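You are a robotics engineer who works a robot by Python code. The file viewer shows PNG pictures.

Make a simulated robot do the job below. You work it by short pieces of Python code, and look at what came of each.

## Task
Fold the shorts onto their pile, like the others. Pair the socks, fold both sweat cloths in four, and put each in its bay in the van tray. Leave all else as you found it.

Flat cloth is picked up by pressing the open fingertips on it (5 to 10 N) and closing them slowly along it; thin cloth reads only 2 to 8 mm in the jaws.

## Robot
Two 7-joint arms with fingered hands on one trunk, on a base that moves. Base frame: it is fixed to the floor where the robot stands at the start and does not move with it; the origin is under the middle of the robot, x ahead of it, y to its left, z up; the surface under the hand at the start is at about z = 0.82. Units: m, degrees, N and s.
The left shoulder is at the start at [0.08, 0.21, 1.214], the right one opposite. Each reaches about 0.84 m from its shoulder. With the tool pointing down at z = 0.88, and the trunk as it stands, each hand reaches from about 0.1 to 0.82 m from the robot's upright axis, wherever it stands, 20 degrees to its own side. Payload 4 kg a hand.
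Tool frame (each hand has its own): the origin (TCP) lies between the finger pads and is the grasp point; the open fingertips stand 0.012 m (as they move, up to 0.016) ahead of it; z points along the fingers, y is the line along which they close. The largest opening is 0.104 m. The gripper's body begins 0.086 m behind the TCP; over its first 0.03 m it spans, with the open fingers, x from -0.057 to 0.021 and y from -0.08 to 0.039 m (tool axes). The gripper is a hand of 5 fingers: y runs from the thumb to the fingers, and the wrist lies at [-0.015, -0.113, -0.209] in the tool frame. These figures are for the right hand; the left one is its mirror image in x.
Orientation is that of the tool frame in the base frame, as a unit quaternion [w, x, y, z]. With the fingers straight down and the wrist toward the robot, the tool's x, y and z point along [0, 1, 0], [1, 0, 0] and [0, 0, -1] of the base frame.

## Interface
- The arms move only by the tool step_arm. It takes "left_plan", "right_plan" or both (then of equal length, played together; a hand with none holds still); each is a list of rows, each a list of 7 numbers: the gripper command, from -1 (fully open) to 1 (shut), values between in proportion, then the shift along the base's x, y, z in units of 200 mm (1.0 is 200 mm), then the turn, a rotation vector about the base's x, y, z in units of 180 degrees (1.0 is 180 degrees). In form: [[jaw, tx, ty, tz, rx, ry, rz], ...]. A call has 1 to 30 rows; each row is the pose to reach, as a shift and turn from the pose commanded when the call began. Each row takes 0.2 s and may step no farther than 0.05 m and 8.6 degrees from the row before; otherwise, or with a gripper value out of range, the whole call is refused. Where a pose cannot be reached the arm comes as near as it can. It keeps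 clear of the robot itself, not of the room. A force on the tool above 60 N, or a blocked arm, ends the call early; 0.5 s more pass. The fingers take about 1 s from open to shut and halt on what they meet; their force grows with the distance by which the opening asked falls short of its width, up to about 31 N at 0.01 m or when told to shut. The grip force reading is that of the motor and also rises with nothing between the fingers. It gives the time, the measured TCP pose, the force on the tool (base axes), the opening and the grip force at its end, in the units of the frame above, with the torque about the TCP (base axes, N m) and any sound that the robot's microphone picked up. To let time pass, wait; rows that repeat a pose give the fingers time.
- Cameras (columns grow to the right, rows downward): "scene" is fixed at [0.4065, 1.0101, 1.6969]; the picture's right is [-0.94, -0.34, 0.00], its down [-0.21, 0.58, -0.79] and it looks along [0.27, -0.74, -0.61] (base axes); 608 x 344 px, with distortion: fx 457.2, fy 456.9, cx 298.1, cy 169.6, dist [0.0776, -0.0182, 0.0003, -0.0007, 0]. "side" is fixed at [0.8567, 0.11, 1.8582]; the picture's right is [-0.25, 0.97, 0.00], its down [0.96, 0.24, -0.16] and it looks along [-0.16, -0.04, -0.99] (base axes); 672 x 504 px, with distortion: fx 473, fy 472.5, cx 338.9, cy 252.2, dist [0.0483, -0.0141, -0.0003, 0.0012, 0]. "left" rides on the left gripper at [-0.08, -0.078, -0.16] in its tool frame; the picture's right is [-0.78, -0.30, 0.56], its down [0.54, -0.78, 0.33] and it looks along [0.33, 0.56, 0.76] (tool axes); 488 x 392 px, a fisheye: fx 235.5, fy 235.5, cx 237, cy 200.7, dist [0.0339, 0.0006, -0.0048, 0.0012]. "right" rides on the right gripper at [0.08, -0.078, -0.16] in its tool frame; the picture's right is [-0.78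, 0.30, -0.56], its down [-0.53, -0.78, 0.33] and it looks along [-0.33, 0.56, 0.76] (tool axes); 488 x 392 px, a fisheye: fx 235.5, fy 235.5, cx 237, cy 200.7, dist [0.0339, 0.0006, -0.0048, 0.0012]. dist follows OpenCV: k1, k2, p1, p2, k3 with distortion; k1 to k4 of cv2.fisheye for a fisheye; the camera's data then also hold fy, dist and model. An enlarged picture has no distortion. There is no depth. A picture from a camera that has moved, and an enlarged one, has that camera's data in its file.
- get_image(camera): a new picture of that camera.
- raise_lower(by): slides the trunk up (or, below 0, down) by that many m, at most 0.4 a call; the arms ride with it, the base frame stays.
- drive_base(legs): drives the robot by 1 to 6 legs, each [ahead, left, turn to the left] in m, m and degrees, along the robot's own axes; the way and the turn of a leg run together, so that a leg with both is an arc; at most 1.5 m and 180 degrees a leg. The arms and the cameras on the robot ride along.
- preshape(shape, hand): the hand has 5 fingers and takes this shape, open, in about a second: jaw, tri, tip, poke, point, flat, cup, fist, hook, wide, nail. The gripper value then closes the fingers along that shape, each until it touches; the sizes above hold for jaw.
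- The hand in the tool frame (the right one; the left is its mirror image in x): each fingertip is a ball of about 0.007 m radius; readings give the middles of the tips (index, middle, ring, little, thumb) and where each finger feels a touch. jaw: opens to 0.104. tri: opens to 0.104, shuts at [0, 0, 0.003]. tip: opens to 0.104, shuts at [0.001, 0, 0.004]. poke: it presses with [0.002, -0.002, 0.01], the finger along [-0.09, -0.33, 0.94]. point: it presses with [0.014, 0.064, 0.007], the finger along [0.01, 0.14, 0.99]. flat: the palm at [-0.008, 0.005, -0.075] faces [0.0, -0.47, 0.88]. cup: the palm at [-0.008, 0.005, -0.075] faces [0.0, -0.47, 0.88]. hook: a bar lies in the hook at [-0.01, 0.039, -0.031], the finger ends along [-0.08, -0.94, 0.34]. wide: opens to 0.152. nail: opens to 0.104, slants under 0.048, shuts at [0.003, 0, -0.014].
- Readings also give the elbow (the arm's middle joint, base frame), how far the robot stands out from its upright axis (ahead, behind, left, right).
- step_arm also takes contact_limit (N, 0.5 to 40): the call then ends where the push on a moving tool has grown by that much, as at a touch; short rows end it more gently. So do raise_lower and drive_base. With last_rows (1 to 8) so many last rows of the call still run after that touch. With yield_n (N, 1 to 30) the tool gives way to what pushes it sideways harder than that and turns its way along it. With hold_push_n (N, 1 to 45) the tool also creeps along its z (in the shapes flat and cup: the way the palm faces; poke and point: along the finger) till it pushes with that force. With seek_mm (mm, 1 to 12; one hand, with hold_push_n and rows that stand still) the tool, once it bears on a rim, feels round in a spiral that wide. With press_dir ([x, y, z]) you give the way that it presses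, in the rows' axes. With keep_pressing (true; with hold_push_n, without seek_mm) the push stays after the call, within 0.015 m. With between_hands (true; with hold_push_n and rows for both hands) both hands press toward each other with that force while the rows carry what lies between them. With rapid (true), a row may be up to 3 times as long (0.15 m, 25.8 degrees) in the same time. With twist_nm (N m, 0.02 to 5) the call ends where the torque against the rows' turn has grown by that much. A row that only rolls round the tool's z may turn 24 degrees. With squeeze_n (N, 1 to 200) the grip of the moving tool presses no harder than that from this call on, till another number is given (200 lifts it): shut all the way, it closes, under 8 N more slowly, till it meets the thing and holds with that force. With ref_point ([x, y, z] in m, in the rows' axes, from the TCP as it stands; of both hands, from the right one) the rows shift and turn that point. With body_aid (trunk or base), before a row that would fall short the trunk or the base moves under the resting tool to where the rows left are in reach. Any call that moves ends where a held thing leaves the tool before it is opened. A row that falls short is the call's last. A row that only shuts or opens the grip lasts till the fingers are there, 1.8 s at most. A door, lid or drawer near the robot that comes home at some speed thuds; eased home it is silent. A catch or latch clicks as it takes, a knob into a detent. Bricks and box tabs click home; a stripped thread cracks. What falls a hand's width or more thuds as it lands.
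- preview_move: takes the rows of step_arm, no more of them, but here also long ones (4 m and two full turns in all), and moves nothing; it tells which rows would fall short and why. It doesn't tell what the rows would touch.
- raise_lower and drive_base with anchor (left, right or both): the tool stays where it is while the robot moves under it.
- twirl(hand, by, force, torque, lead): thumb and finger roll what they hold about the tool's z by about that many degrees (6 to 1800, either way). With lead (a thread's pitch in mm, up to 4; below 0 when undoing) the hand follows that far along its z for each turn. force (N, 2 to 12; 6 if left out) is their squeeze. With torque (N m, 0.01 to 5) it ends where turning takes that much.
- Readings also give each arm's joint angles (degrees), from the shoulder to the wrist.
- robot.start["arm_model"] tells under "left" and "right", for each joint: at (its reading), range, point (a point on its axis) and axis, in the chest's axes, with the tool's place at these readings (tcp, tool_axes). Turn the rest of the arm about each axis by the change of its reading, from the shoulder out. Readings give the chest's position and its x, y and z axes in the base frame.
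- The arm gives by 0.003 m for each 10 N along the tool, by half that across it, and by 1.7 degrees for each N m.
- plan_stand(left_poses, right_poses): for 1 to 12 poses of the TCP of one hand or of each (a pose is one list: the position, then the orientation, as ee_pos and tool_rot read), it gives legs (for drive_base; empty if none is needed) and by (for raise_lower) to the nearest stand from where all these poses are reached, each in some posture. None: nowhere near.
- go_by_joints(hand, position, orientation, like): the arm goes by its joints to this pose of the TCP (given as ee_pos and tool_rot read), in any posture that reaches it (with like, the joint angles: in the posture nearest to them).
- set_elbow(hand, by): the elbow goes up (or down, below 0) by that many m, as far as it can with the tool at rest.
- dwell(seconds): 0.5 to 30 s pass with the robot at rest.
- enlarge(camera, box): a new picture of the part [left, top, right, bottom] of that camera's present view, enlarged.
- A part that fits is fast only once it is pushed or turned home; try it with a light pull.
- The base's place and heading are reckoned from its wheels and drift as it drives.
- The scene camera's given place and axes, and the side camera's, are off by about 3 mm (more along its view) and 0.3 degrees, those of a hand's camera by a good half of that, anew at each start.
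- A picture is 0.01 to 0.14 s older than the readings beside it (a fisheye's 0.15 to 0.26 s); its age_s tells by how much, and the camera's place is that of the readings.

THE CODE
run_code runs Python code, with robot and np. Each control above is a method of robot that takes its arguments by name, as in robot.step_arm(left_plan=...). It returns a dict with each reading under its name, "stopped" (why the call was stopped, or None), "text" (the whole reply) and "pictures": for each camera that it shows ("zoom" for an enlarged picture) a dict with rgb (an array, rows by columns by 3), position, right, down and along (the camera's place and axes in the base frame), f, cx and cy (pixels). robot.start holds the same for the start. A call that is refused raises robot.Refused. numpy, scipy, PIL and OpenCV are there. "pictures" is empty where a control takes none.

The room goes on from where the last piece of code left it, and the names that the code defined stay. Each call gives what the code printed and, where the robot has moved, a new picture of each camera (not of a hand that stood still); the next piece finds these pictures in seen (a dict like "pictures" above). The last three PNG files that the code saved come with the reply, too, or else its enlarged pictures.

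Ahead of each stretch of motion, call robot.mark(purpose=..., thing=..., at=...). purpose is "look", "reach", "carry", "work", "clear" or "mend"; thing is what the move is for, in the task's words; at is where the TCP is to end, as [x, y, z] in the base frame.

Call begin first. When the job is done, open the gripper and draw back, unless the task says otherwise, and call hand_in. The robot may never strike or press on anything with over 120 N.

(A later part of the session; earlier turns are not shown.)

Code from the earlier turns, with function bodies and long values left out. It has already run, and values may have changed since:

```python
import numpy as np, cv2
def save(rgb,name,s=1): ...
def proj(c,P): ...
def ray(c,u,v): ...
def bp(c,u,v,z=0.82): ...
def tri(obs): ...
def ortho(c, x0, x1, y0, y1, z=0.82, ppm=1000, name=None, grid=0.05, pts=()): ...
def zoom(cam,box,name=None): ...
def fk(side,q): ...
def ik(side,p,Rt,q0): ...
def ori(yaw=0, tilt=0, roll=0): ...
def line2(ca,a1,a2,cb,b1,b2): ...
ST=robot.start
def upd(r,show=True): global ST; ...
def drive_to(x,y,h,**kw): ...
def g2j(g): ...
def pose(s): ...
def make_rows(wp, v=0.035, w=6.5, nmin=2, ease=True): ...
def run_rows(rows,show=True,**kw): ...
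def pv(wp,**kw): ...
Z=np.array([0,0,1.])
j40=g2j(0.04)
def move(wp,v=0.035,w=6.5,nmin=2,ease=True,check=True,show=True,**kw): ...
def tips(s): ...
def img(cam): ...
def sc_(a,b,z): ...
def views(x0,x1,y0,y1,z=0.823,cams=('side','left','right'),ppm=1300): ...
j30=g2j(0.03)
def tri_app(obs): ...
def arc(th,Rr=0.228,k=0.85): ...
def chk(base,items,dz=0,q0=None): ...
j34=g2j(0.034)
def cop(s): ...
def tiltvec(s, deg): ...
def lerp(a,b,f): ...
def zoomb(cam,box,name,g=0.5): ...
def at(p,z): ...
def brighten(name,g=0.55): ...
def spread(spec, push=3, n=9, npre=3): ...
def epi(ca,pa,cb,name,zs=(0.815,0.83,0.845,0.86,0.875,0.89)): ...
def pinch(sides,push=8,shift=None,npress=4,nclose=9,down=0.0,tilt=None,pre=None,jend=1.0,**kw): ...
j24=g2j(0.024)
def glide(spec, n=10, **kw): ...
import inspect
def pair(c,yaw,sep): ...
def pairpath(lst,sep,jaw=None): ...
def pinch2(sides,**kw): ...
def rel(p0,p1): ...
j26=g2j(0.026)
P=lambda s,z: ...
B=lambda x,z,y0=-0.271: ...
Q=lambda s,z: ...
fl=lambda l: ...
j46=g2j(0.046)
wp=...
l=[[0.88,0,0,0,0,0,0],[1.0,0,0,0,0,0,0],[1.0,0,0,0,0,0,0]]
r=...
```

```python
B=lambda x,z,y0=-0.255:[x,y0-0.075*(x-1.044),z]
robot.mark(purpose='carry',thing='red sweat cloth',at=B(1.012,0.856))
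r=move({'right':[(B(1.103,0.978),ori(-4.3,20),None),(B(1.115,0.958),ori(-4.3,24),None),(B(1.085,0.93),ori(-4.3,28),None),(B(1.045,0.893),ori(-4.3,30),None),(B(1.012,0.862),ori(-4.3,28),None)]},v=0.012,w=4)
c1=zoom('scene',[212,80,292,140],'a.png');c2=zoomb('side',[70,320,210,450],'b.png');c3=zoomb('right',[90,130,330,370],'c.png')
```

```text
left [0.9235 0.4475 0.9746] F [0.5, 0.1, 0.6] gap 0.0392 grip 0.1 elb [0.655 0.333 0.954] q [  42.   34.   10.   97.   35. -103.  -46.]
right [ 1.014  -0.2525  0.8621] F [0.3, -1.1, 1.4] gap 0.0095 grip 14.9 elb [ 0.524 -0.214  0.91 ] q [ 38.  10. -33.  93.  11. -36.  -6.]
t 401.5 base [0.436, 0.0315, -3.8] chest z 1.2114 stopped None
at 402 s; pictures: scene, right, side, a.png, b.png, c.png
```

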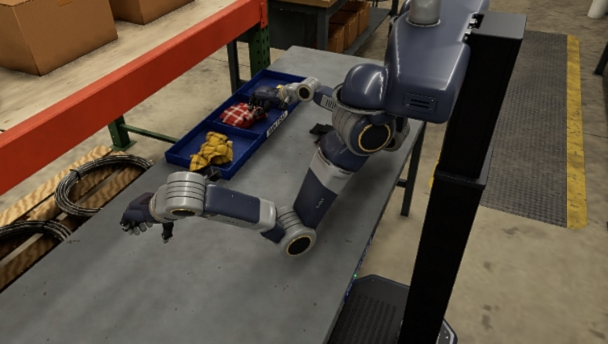

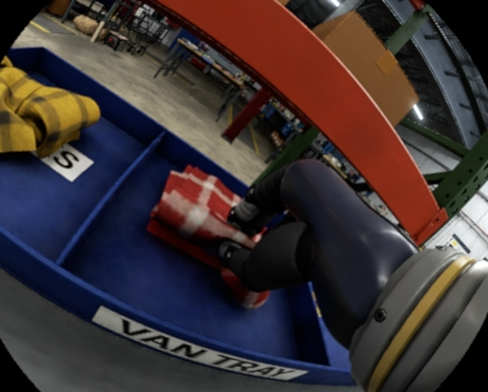

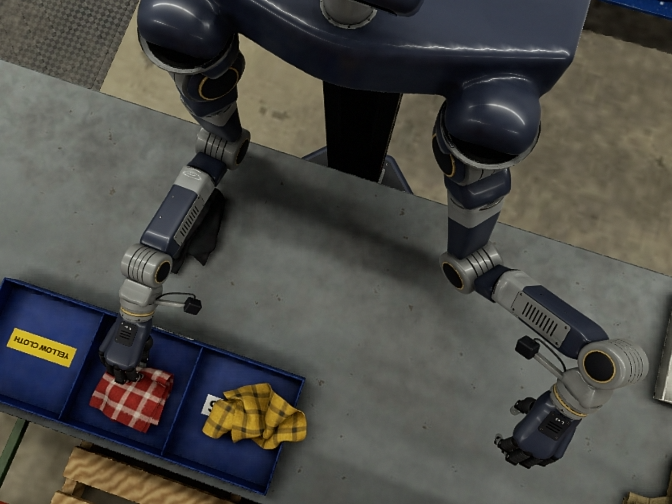

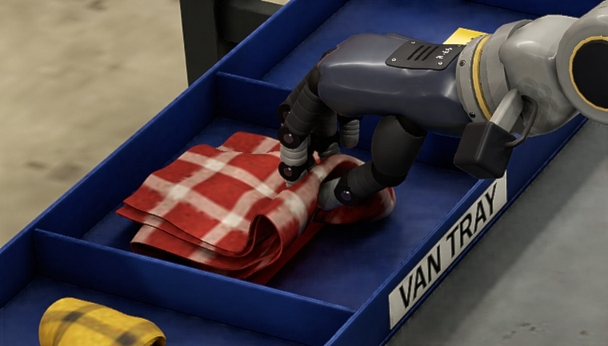

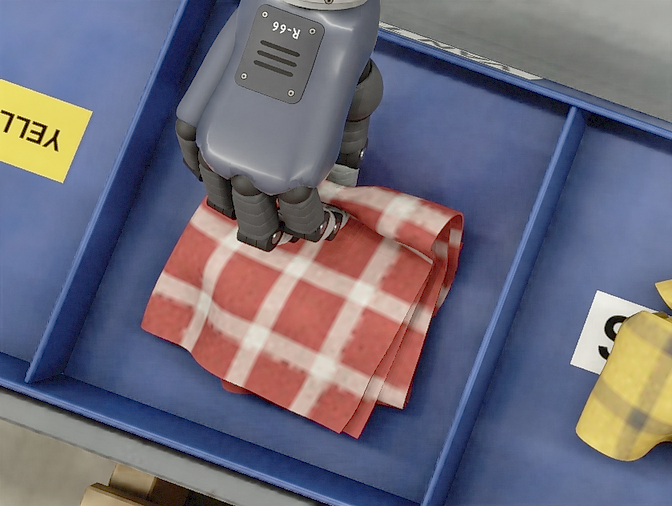

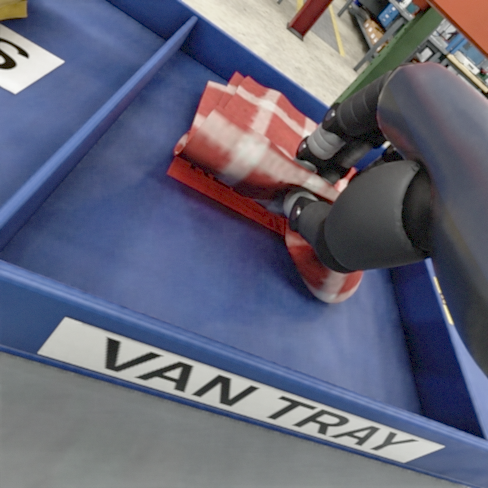

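```python
robot.mark(purpose='clear',thing='red sweat cloth',at=B(0.975,0.96))
r=move({'right':[(B(1.003,0.85),ori(-4.3,25),1.0),(B(0.999,0.85),ori(-4.3,23),g2j(0.018)),(B(0.993,0.855),ori(-4.3,21),j34),(B(0.98,0.885),ori(-4.3,18),j40),(B(0.975,0.95,-0.235),ori(-4.3,12),j40)]},v=0.012,w=4)
c1=zoom('scene',[212,80,292,140],'a.png');c2=zoomb('side',[70,320,210,450],'b.png');c3=zoomb('right',[110,170,330,370],'c.png')
```

```text
left [0.9236 0.4475 0.9746] F [-0.3, 0.2, 0.6] gap 0.0392 grip 0.2 elb [0.656 0.332 0.951] q [  42.   34.   10.   97.   35. -103.  -46.]
right [ 0.9745 -0.2307  0.9498] F [-0.7, -0.5, 0.2] gap 0.04 grip 0.0 elb [ 0.59  -0.26   0.935] q [ 33.  26. -34. 106.  10. -79.   8.]
t 404.5 base [0.436, 0.0315, -3.8] chest z 1.211 stopped None
at 405 s; pictures: scene, right, side, a.png, b.png, c.png
```

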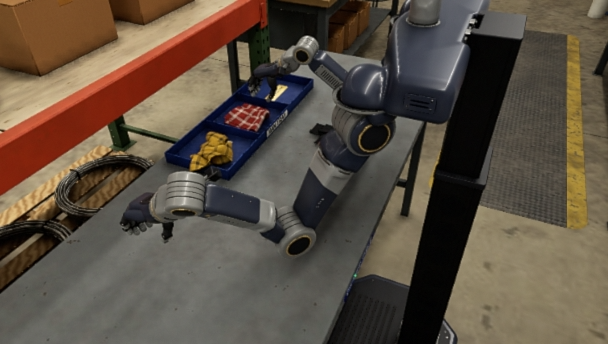

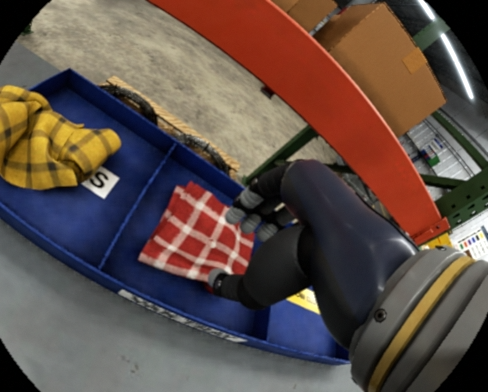

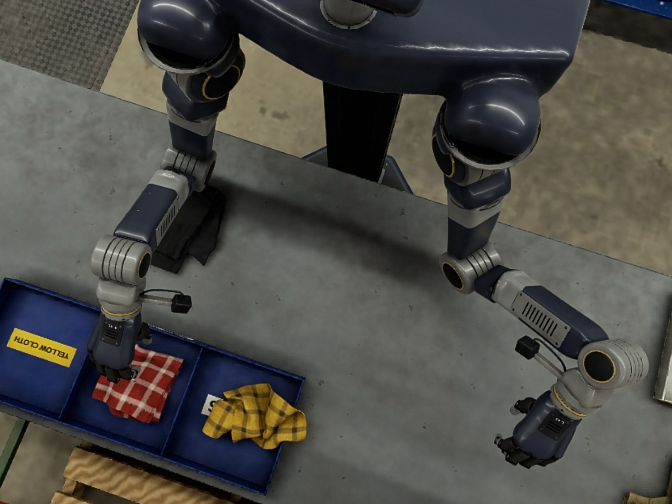

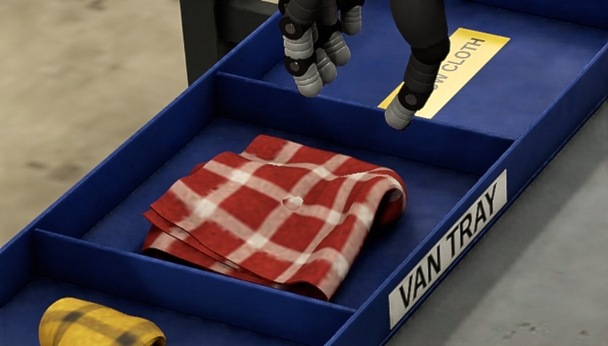

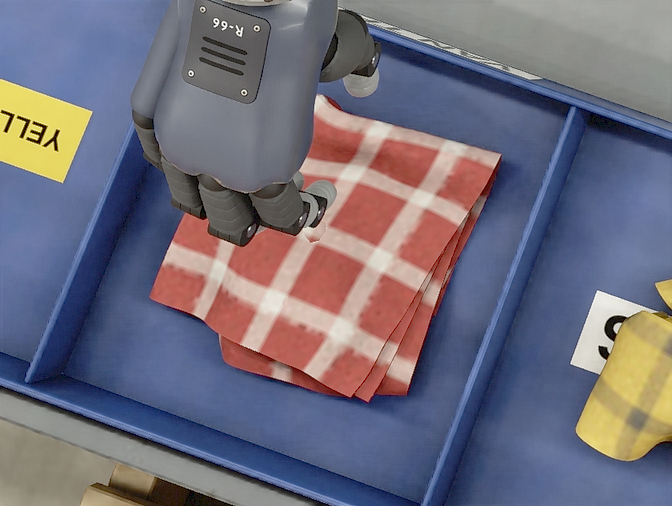

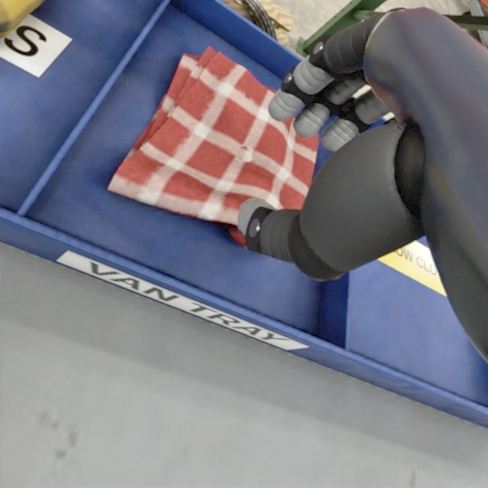

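```python
y1=zoomb('side',[195,370,315,460],'a.png');y2=zoomb('scene',[180,122,250,178],'b.png');y3=zoomb('right',[0,70,135,205],'c.png')
```

```text
at 405 s; pictures: a.png, b.png, c.png
```

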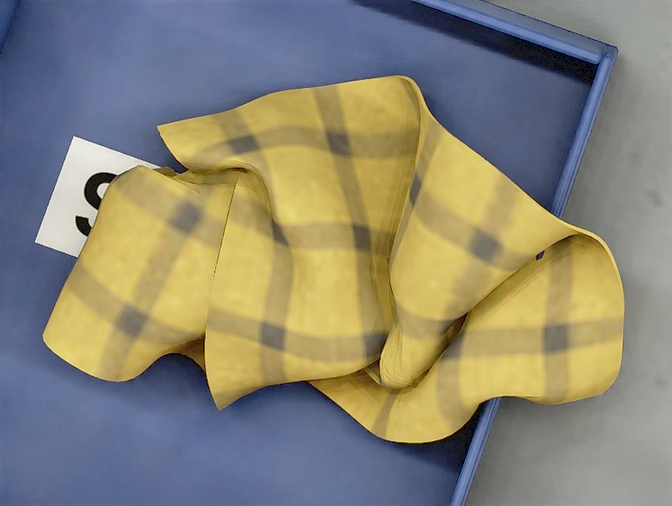

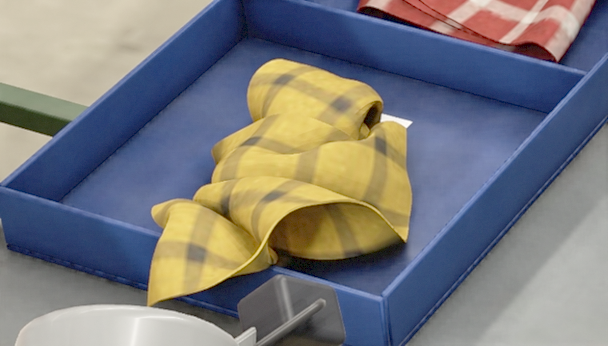

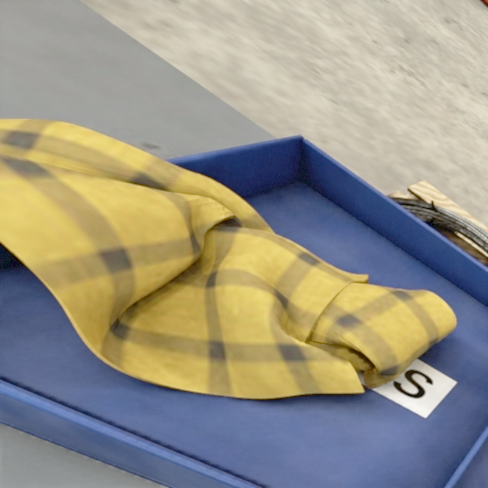

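```python
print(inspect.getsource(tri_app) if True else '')
y1=zoomb('side',[262,385,318,452],'a.png');y2=zoomb('scene',[185,140,230,178],'b.png');y4=zoomb('left',[380,0,440,80],'c.png')
```

```text
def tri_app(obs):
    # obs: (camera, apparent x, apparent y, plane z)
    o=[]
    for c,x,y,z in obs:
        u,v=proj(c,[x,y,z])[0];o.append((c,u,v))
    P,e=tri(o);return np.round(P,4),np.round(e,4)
at 405 s; pictures: a.png, b.png, c.png
```

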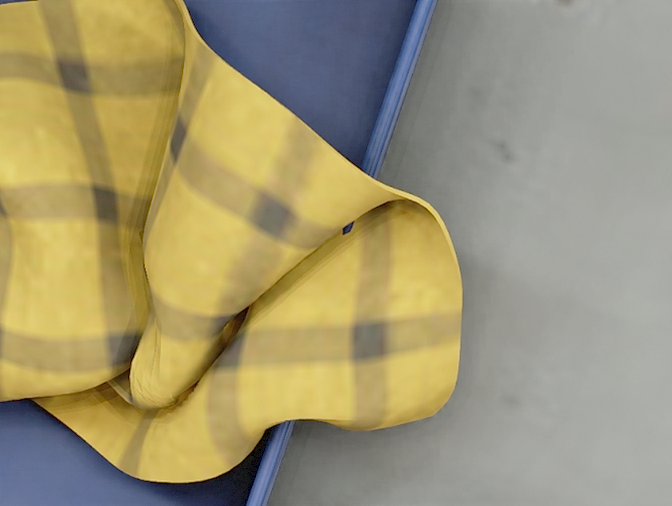

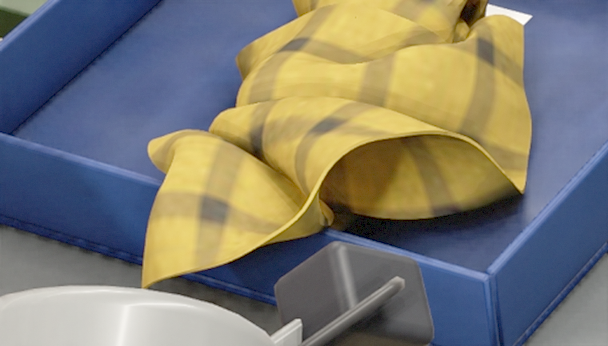

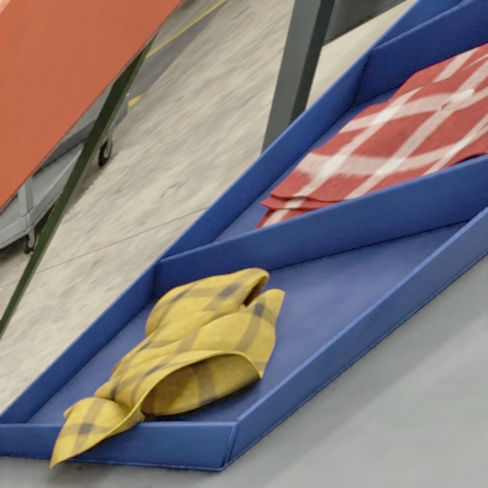

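```python
f=lambda o:print(np.round(tri(o)[0],4),np.round(tri(o)[1],4))
print('C2 crossing');f([(y1,368,340),(y2,213,210)])
print('C2 stripe at front edge (460,328)');f([(y1,461,328),(y2,197,271)])
print('C2 tip');f([(y1,445,408),(y2,143,287)])
print('stripe at far edge');f([(y1,366,430),(y2,157,205)])
print('stripe on front edge near wall');f([(y1,380,200),(y2,290,228)])
y5=zoomb('side',[200,378,256,445],'a.png');y6=zoomb('right',[55,115,125,185],'b.png');y7=zoomb('scene',[200,125,245,160],'c.png')
```

```text
C2 crossing
[1.0707 0.0718 0.8607] [0.0004 0.0004]
C2 stripe at front edge (460,328)
[1.0637 0.095  0.8536] [0.0003 0.0003]
C2 tip
[1.0865 0.0956 0.8413] [0.0004 0.0004]
stripe at far edge
[1.091  0.0765 0.861 ] [0.002 0.002]
stripe on front edge near wall
[1.0398 0.0674 0.8578] [0.0037 0.0037]
at 405 s; pictures: a.png, b.png, c.png
```

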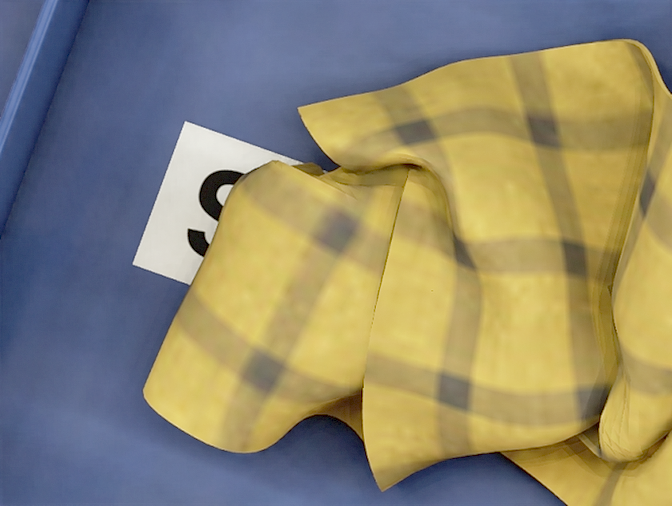

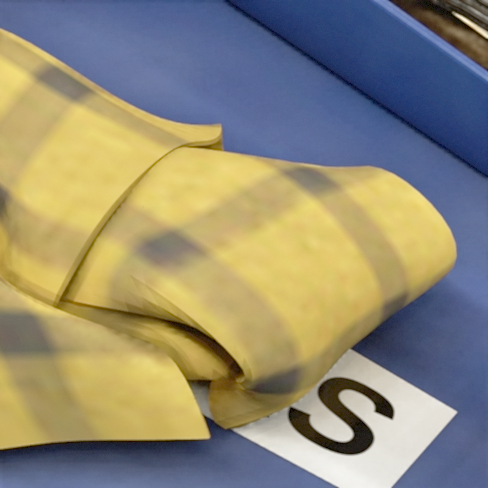

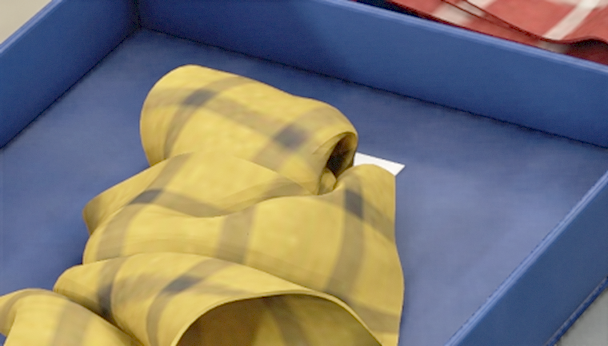

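```python
print('C1 tip');f([(y5,299,108),(y7,394,176)])
print('C1 crossing');f([(y5,413,131),(y7,353,203)])
print('stripe at front edge');f([(y5,390,90),(y7,395,228)])
print('side edge bend');f([(y5,342,166),(y7,352,167)])
print('roll crossing');f([(y5,337,230),(y7,291,137)])
print('2nd crossing');f([(y5,541,130),(y7,350,290)])
print('C1 tip by right cam');
for z in (0.83,0.84,0.85): print(z,bp(y6,210,438,z),bp(y5,299,108,z))
```

```text
C1 tip
[ 1.0397 -0.0912  0.8371] [0.0005 0.0005]
C1 crossing
[ 1.036  -0.0571  0.8493] [0.0002 0.0002]
stripe at front edge
[ 1.0294 -0.0694  0.8328] [0.0009 0.0009]
side edge bend
[ 1.0473 -0.074   0.8501] [0.0024 0.0024]
roll crossing
[ 1.0628 -0.0675  0.8626] [0.0004 0.0004]
2nd crossing
[ 1.0265 -0.0266  0.8372] [0.0033 0.0033]
C1 tip by right cam
0.83 [ 1.02617808 -0.07668794  0.83      ] [ 1.04146423 -0.09240917  0.83      ]
0.84 [ 1.02021894 -0.07917398  0.84      ] [ 1.03966726 -0.09043962  0.84      ]
0.85 [ 1.0142598  -0.08166001  0.85      ] [ 1.03787029 -0.08847007  0.85      ]
at 405 s; pictures: none, as the robot has not moved
```

```python
G=np.array([1.046,0.094,0.857]);h=np.array([np.cos(np.radians(-64)),np.sin(np.radians(-64)),0])
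robot.mark(purpose='reach',thing='yellow sweat cloth',at=(G-h*0.035+Z*0.008).round(3).tolist())
wp={'left':[([0.965,0.33,0.945],ori(-38,28),j30),(G-h*0.09+Z*0.03,ori(-60,48),j26),(G-h*0.035+Z*0.008,ori(-64,52),j26)]}
r=move(wp,v=0.028,w=6)
print(tips('left'))
cl=zoomb('left',[170,110,350,300],'a.png');cs=zoomb('side',[255,375,345,455],'b.png');cc=zoomb('scene',[165,135,245,195],'c.png')
```

```text
left [1.032  0.1251 0.8649] F [-0.3, 0.7, 0.2] gap 0.0273 grip 0.0 elb [0.652 0.255 0.937] q [  13.   28.    9.   52.   87.  -81. -100.]
right [ 0.9747 -0.2293  0.9494] F [0.7, -0.4, 0.9] gap 0.04 grip 0.1 elb [ 0.59  -0.26   0.935] q [ 33.  26. -34. 106.  10. -79.   8.]
t 408.7 base [0.436, 0.0315, -3.8] chest z 1.2109 stopped None
[[1.03380482 0.10924727 0.87828856]
 [1.04881089 0.11611723 0.87824706]
 [1.06312024 0.12558087 0.8821473 ]
 [1.07297066 0.1394429  0.89100357]
 [1.02734056 0.13467789 0.84658624]]
at 409 s; pictures: scene, left, side, a.png, b.png, c.png
```

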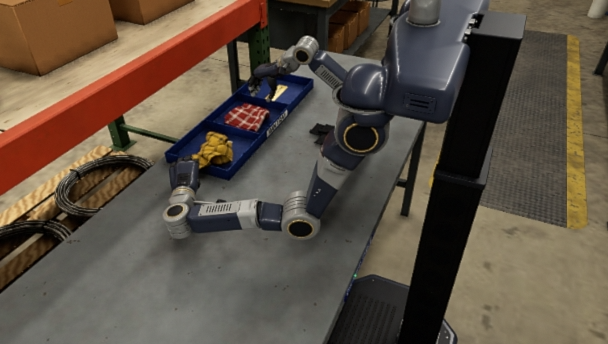

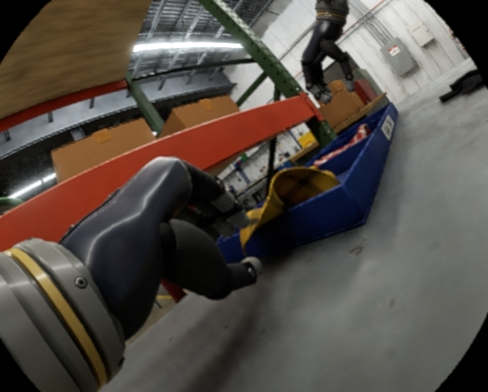

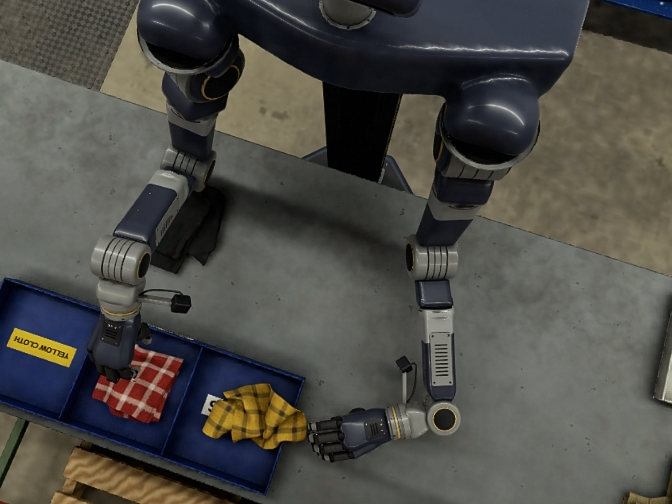

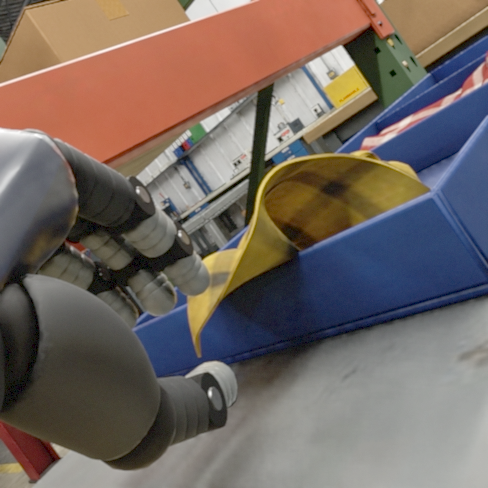

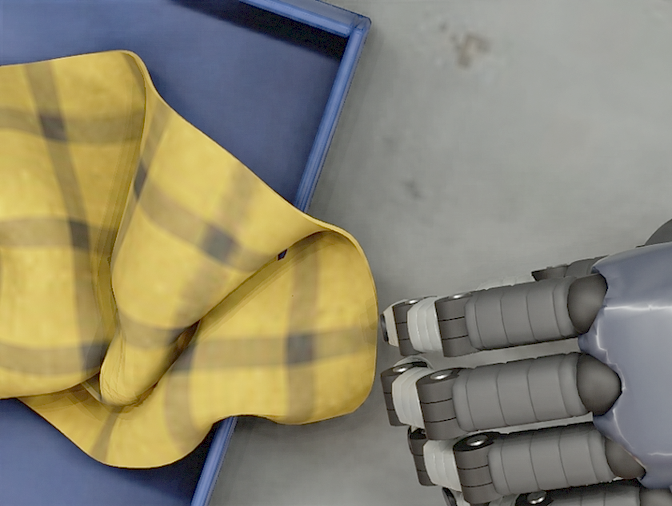

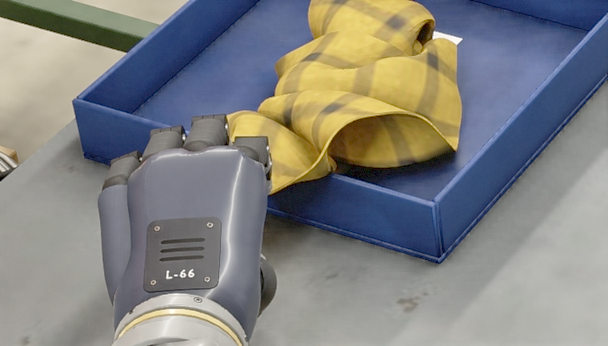

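```python
tp=tips('left')
pi=bp(cs,398,325,tp[0][2]);pm=bp(cs,400,388,tp[1][2]);print(pi,pi-tp[0],pm,pm-tp[1])
off=((tp[0]-pi)+(tp[1]-pm))/2;print('hand - side',off)
for nm,Pt in [('tip',[1.0865,0.0956,0.8413]),('B',[1.0637,0.095,0.8536]),('cross',[1.0707,0.0718,0.8607]),('A',[1.0398,0.0674,0.8578])]:
    print(nm,proj(cl,np.array(Pt)+off))
print('tips',proj(cl,tp))
for uv in [(365,262),(350,238),(375,300)]: print(uv,bp(cs,*uv,0.857))
```

```text
[1.05305561 0.10056688 0.87828856] [ 0.01925079 -0.00868039  0.        ] [1.07086063 0.10592091 0.87824706] [ 0.02204974 -0.01019631  0.        ]
hand - side [-0.02065027  0.00943835  0.        ]
tip [[207.03183538 369.05883631]]
B [[225.50034905 331.93563764]]
cross [[232.99239452 293.66237698]]
A [[292.2820494 270.9518921]]
tips [[197.80508785 280.43444998]
 [165.10425843 301.28825622]
 [125.32614365 316.04997739]
 [ 77.00795941 323.44960017]
 [221.56216575 386.22182049]]
(365, 262) [1.04144516 0.0853325  0.857     ]
(350, 238) [1.03556028 0.07883559 0.857     ]
(375, 300) [1.05180613 0.09137171 0.857     ]
at 409 s; pictures: none, as the robot has not moved
```

```python
G=np.array([1.0435,0.089,0.859])
robot.mark(purpose='reach',thing='yellow sweat cloth',at=G.round(3).tolist())
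r=move({'left':[(G-h*0.022+Z*0.001,ori(-64,52),j26),(G,ori(-64,52),j26)]},v=0.009)
print(tips('left'))
zoomb('left',[180,150,330,300],'a.png')
l=[[float(j26+(1-j26)*(i+1)/5),0,0,0,0,0,0] for i in range(5)]+[[1.0,0,0,0,0,0,0]]
r=run_rows({'left_plan':l},squeeze_n=12)
print(tips('left'))
zoomb('left',[180,150,330,300],'b.png');zoomb('side',[255,375,345,455],'c.png')
```

```text
left [1.0432 0.0896 0.8585] F [0.1, -0.5, -0.1] gap 0.0273 grip 0.0 elb [0.66  0.244 0.942] q [   9.   29.    8.   49.   88.  -76. -102.]
right [ 0.9747 -0.2294  0.9494] F [-0.1, 0.3, 0.0] gap 0.04 grip 0.1 elb [ 0.59  -0.26   0.935] q [ 33.  26. -34. 106.  10. -79.   8.]
t 410.4 base [0.436, 0.0315, -3.8] chest z 1.2109 stopped None
[[1.04507342 0.07375515 0.87188847]
 [1.06004941 0.08069043 0.87184754]
 [1.07431726 0.09021629 0.87574837]
 [1.08410689 0.10412102 0.8846051 ]
 [1.0384995  0.09915768 0.84018618]]
left [1.0443 0.0903 0.8589] F [-1.1, -0.4, 0.9] gap 0.0087 grip 11.2 elb [0.66  0.244 0.942] q [   9.   29.    8.   49.   88.  -76. -102.]
right [ 0.9747 -0.2294  0.9494] F [-0.1, 0.9, -0.7] gap 0.04 grip 0.0 elb [ 0.59  -0.26   0.935] q [ 33.  26. -34. 106.  10. -79.   8.]
t 413.2 base [0.436, 0.0315, -3.8] chest z 1.2109 stopped None
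[[1.04377673 0.08092312 0.86457541]
 [1.05793677 0.08747852 0.86467561]
 [1.07092584 0.09847057 0.86484615]
 [1.07997835 0.11137833 0.8731348 ]
 [1.04341232 0.092103   0.85451124]]
at 413 s; pictures: scene, left, side, a.png, b.png, c.png
```

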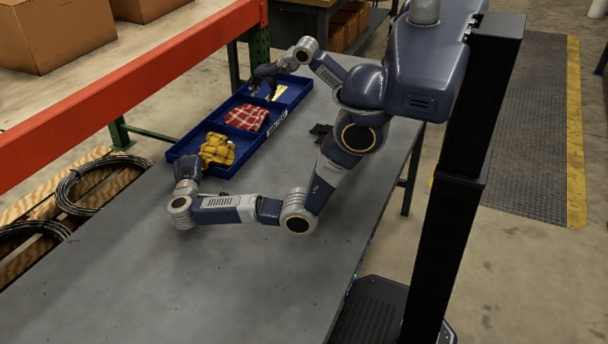

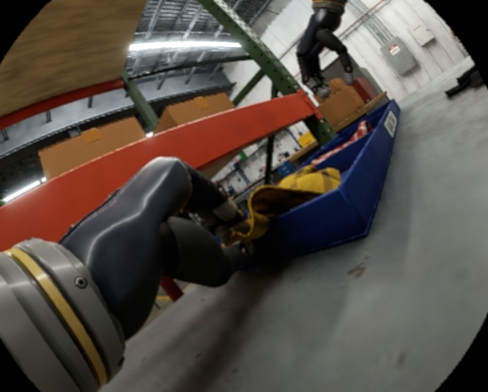

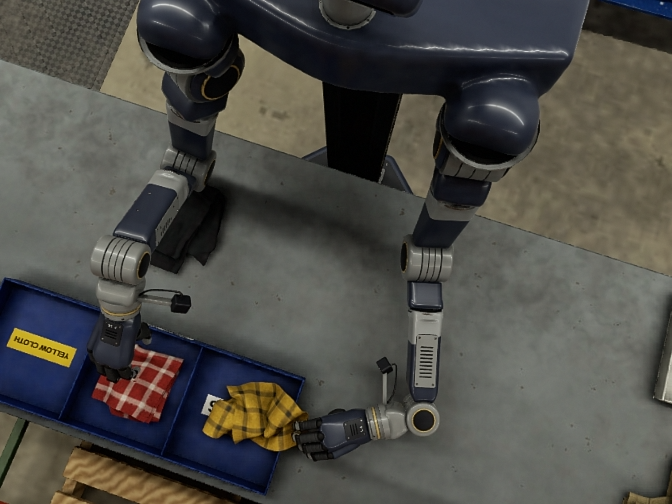

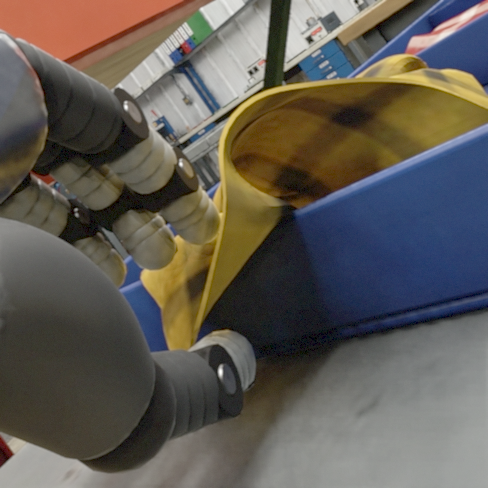

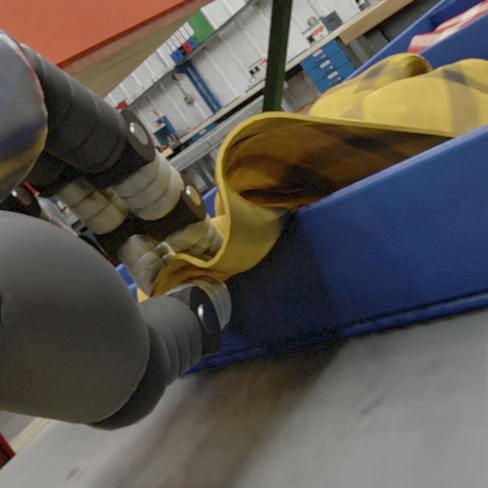

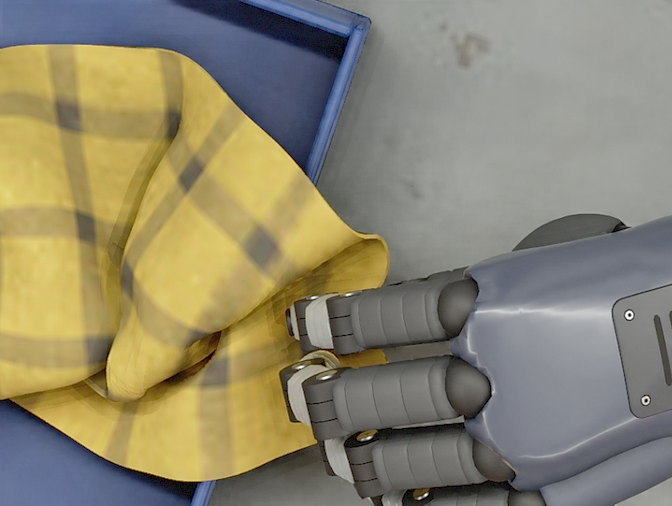

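```python
robot.mark(purpose='carry',thing='yellow sweat cloth',at=[1.07,0.11,1.27])
r=move({'left':[([1.043,0.092,0.90],ori(-62,50),None),([1.04,0.07,1.02],ori(-45,42),None),([1.05,0.07,1.16],ori(-20,36),None),([1.07,0.11,1.27],ori(-4,35),None)]},v=0.025,w=5)
cc=zoom('scene',[120,0,330,180],'a.png')
```

```text
left [1.0689 0.1093 1.2693] F [0.7, 0.6, 0.0] gap 0.008 grip 11.7 elb [0.796 0.177 1.086] q [-10.  69.  -4.  94.  -9. -92.   7.]
right [ 0.9747 -0.2296  0.9492] F [-0.2, -0.7, -0.5] gap 0.04 grip 0.1 elb [ 0.591 -0.263  0.937] q [ 33.  26. -34. 106.  10. -79.   8.]
t 417.6 base [0.436, 0.0315, -3.8] chest z 1.2109 stopped None
at 418 s; pictures: scene, left, side, a.png
```

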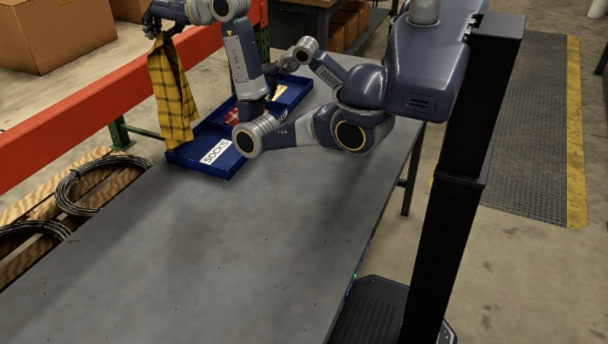

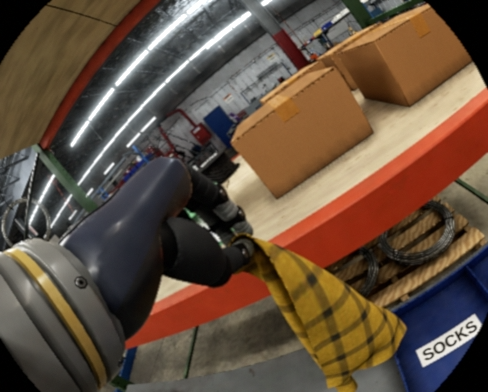

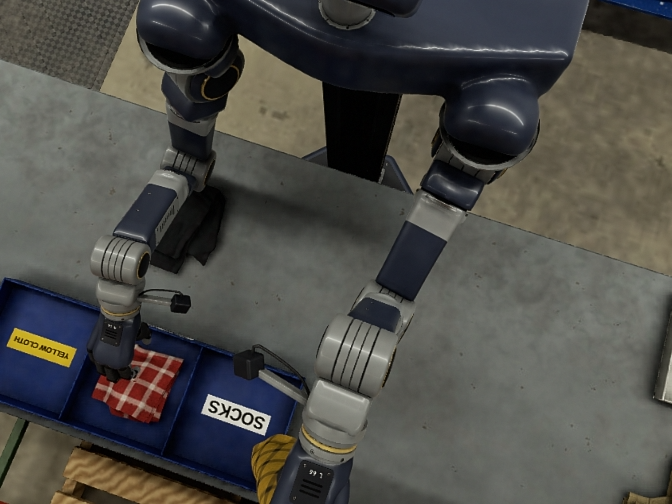

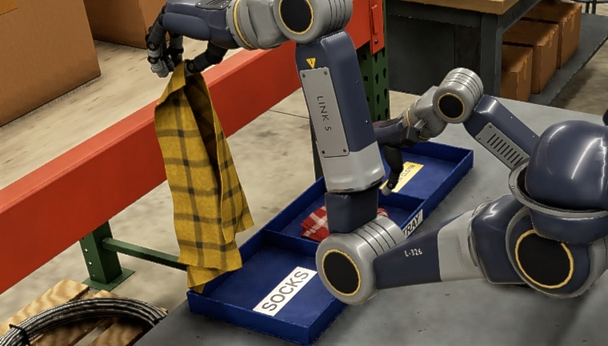

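```python
robot.mark(purpose='carry',thing='yellow sweat cloth',at=[0.75,0.16,1.27])
r=drive_to(0.115,0.08,-4.0)
print(r['stopped'],ST['robot x, y, heading'],pose('left')[0],pose('right')[0])
cc=zoom('scene',[200,10,380,215],'a.png');cr=zoomb('right',[0,0,244,200],'b.png');cl=zoomb('left',[220,210,430,391],'c.png')
```

```text
left [0.7502 0.1574 1.2697] F [0.8, 0.0, 0.4] gap 0.008 grip 12.0 elb [0.476 0.225 1.086] q [-10.  69.  -4.  94.  -9. -92.   7.]
right [ 0.6548 -0.1839  0.9486] F [0.4, -0.1, 0.1] gap 0.04 grip 0.1 elb [ 0.274 -0.213  0.937] q [ 33.  26. -34. 106.  10. -79.   8.]
t 420.4 base [0.1182, 0.082, -3.5] chest z 1.2117 stopped None
None [0.1182, 0.082, -3.5] [0.7502 0.1574 1.2697] [ 0.6548 -0.1839  0.9486]
at 421 s; pictures: scene, right, left, side, a.png, b.png, c.png
```

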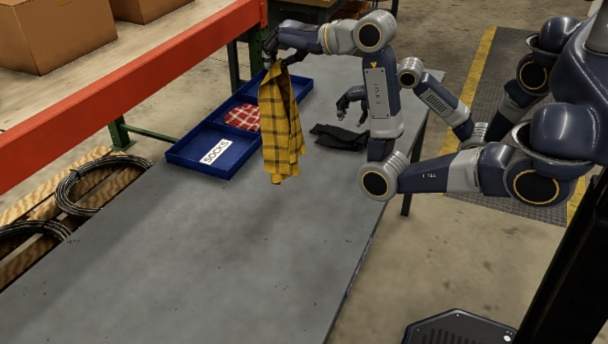

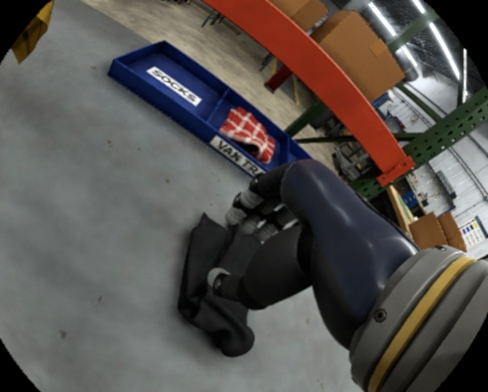

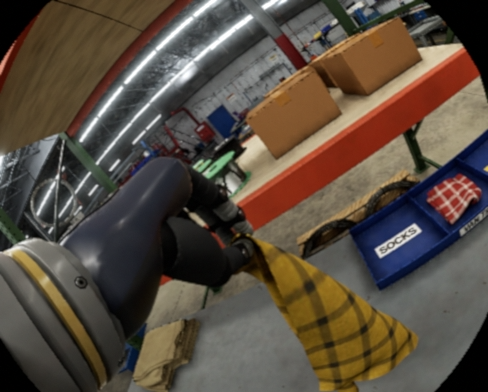

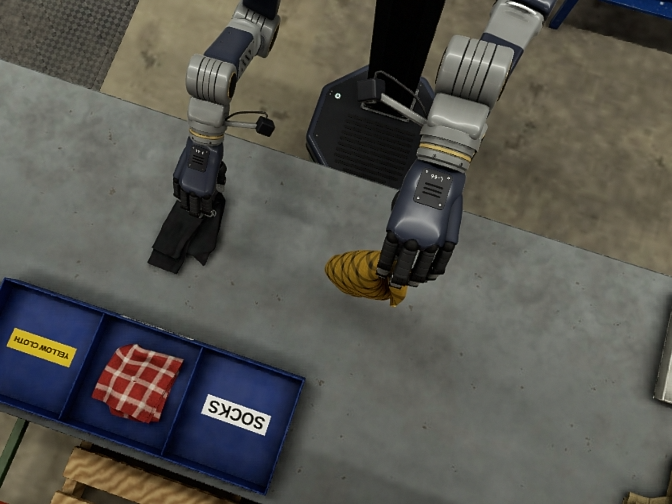

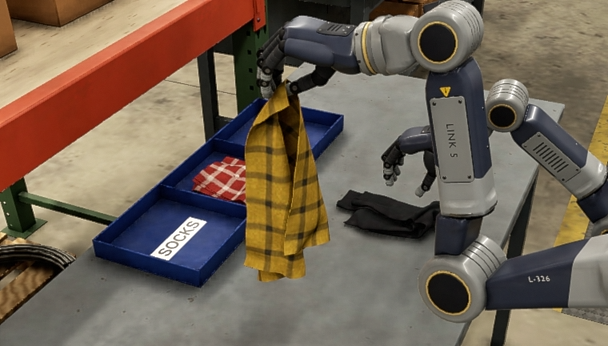

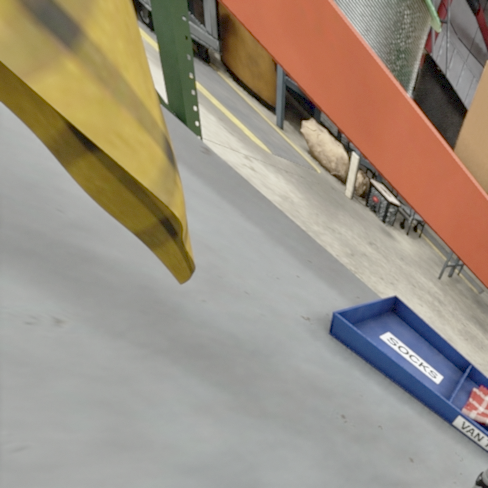

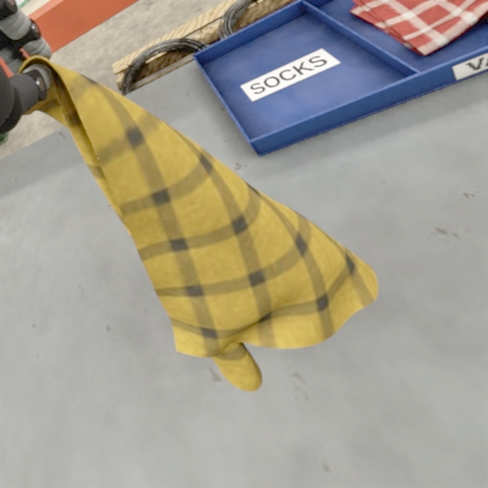

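```python
cc=zoomb('scene',[245,115,325,190],'a.png');c0=zoomb('scene',[245,45,325,125],'b.png');cs=zoomb('side',[315,225,425,320],'c.png')
```

```text
at 424 s; pictures: a.png, b.png, c.png
```

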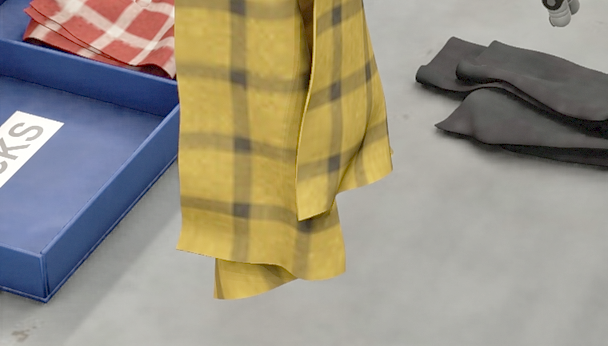

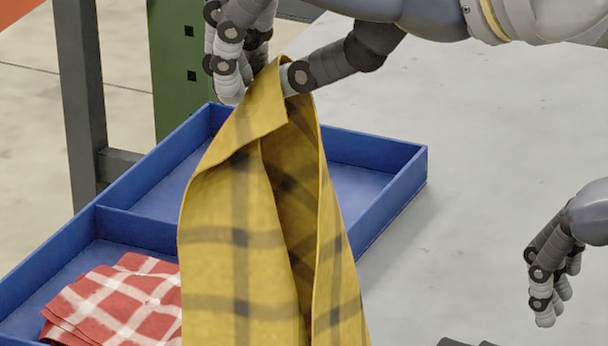

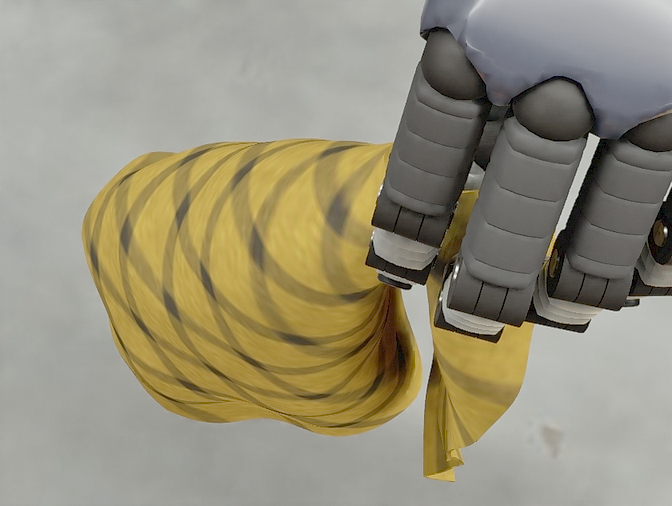

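```python
print('tray corner left cam',bp(cl,255,140,0.851),'side',(0.971,0.065));print('far corner',bp(cl,192,53,0.851),(1.201,0.048))
def shifted(c,o):
    c2=dict(c);c2['position']=np.asarray(c['position'])+o;return c2
off=np.array([-0.012,0.012,0.0])
ccs=shifted(cc,off);c0s=shifted(c0,off)
print('C1');f([(cl,177,350),(ccs,300,220)])
print('crossing 1');f([(cl,210,333),(ccs,334,163)])
print('crossing 2');f([(cl,195,291),(ccs,335,93)])
print('edge at stripe1');f([(cl,171,320),(ccs,298,170)])
print('edge at stripe2');f([(cl,157,291),(ccs,308,100)])
print('bottom 2nd stripe');f([(cl,268,315),(ccs,360,135)])
```

```text
tray corner left cam [0.96408141 0.06294954 0.851     ] side (0.971, 0.065)
far corner [1.203825   0.05126712 0.851     ] (1.201, 0.048)
C1
[0.7166 0.2108 1.0354] [0.0078 0.0078]
crossing 1
[0.7118 0.1776 1.0516] [0.0059 0.0059]
crossing 2
[0.7172 0.1663 1.0882] [0.0039 0.0039]
edge at stripe1
[0.7226 0.1998 1.0587] [0.0067 0.0067]
edge at stripe2
[0.7219 0.1894 1.0963] [0.0053 0.0053]
bottom 2nd stripe
[0.7131 0.1377 1.044 ] [0.0045 0.0045]
at 424 s; pictures: none, as the robot has not moved
```

```python
robot.mark(purpose='reach',thing='yellow sweat cloth',at=[0.69,0.04,1.02])
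wp={'left':[([0.725,0.19,1.265],ori(-45,36),None),([0.69,0.22,1.26],ori(-88,38),None)],
    'right':[([0.67,-0.08,0.99],ori(-6,8,35),j40),([0.685,0.035,1.02],ori(-10,0,70),j40)]}
r=move(wp,v=0.025,w=5)
cc=zoomb('scene',[255,60,375,230],'a.png');cr=zoomb('right',[100,60,330,300],'b.png');cs=zoomb('side',[310,180,470,320],'c.png')
```

```text
left [0.6893 0.22   1.2601] F [-0.2, -0.9, -0.4] gap 0.0079 grip 12.3 elb [0.49  0.372 1.143] q [  21.   81.    0.   50.   88. -112.  -51.]
right [0.6877 0.0358 1.0212] F [0.0, -0.5, 1.2] gap 0.04 grip 0.1 elb [ 0.28  -0.169  0.926] q [ 14.  23. -20.  95.  52. -55.  38.]
t 428.4 base [0.1182, 0.0821, -3.5] chest z 1.2109 stopped None
at 429 s; pictures: scene, right, left, side, a.png, b.png, c.png
```

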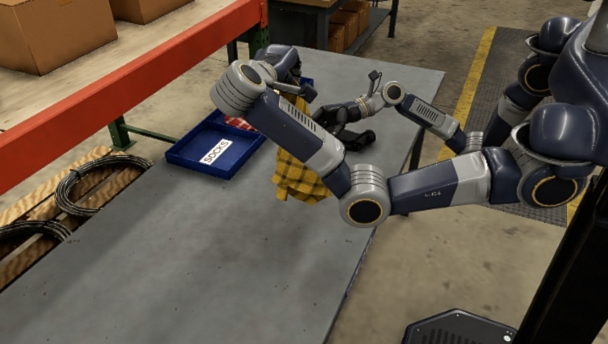

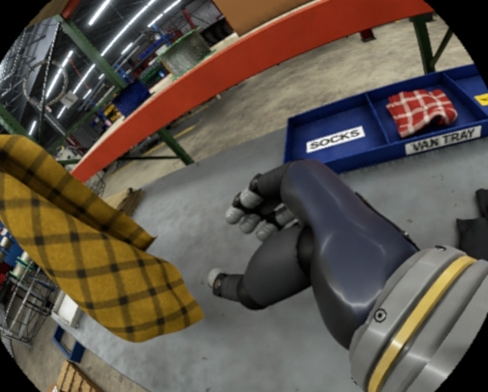

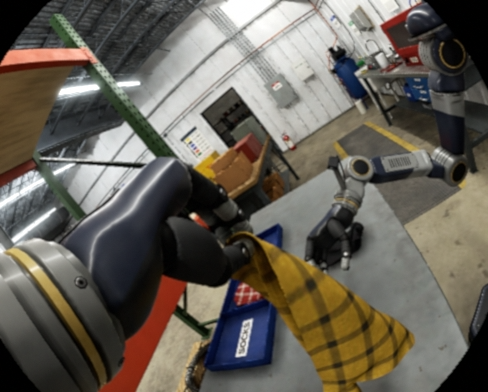

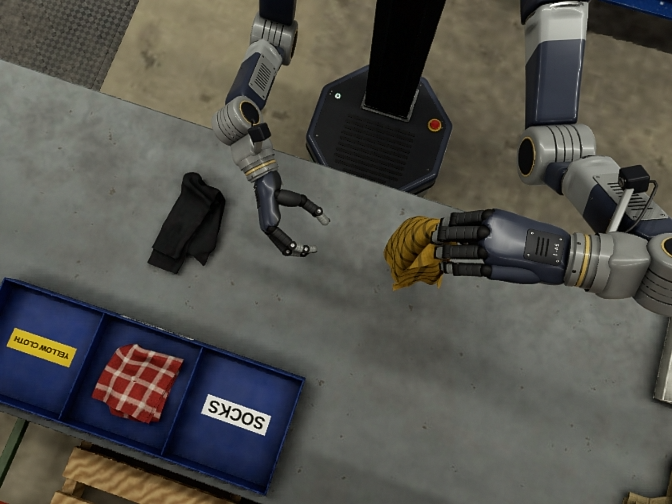

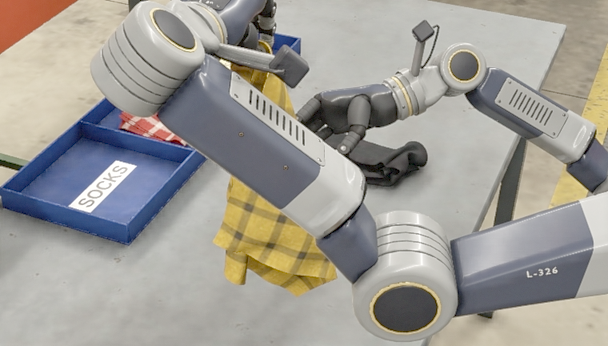

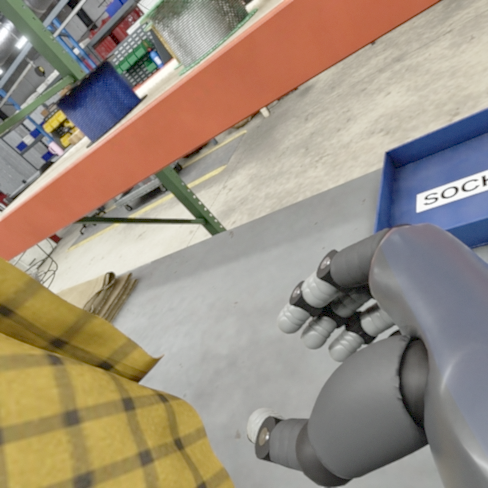

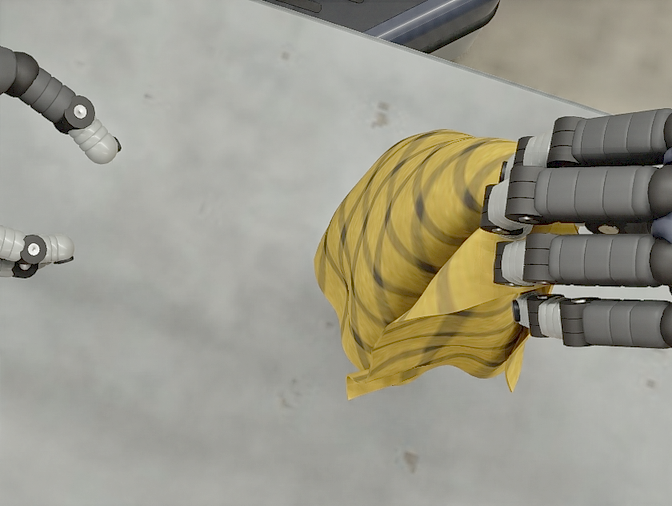

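```python
tp=tips('right');print(tp)
pt=bp(cs,101,147,tp[4][2]);pi=bp(cs,60,248,tp[0][2]);print(tp[4]-pt,tp[0]-pi)
cr=zoomb('right',[40,140,190,290],'b.png');cs2=zoomb('side',[380,240,450,300],'c.png')
```

```text
[[0.7155105  0.03637635 1.02597328]
 [0.71479986 0.03159915 1.00974049]
 [0.7125629  0.02160573 0.99475725]
 [0.71102295 0.00464214 0.98546881]
 [0.66075151 0.04306399 1.02012618]]
[-0.01394731  0.00600763  0.        ] [-0.01494406  0.00559824  0.        ]
at 430 s; pictures: b.png, c.png
```

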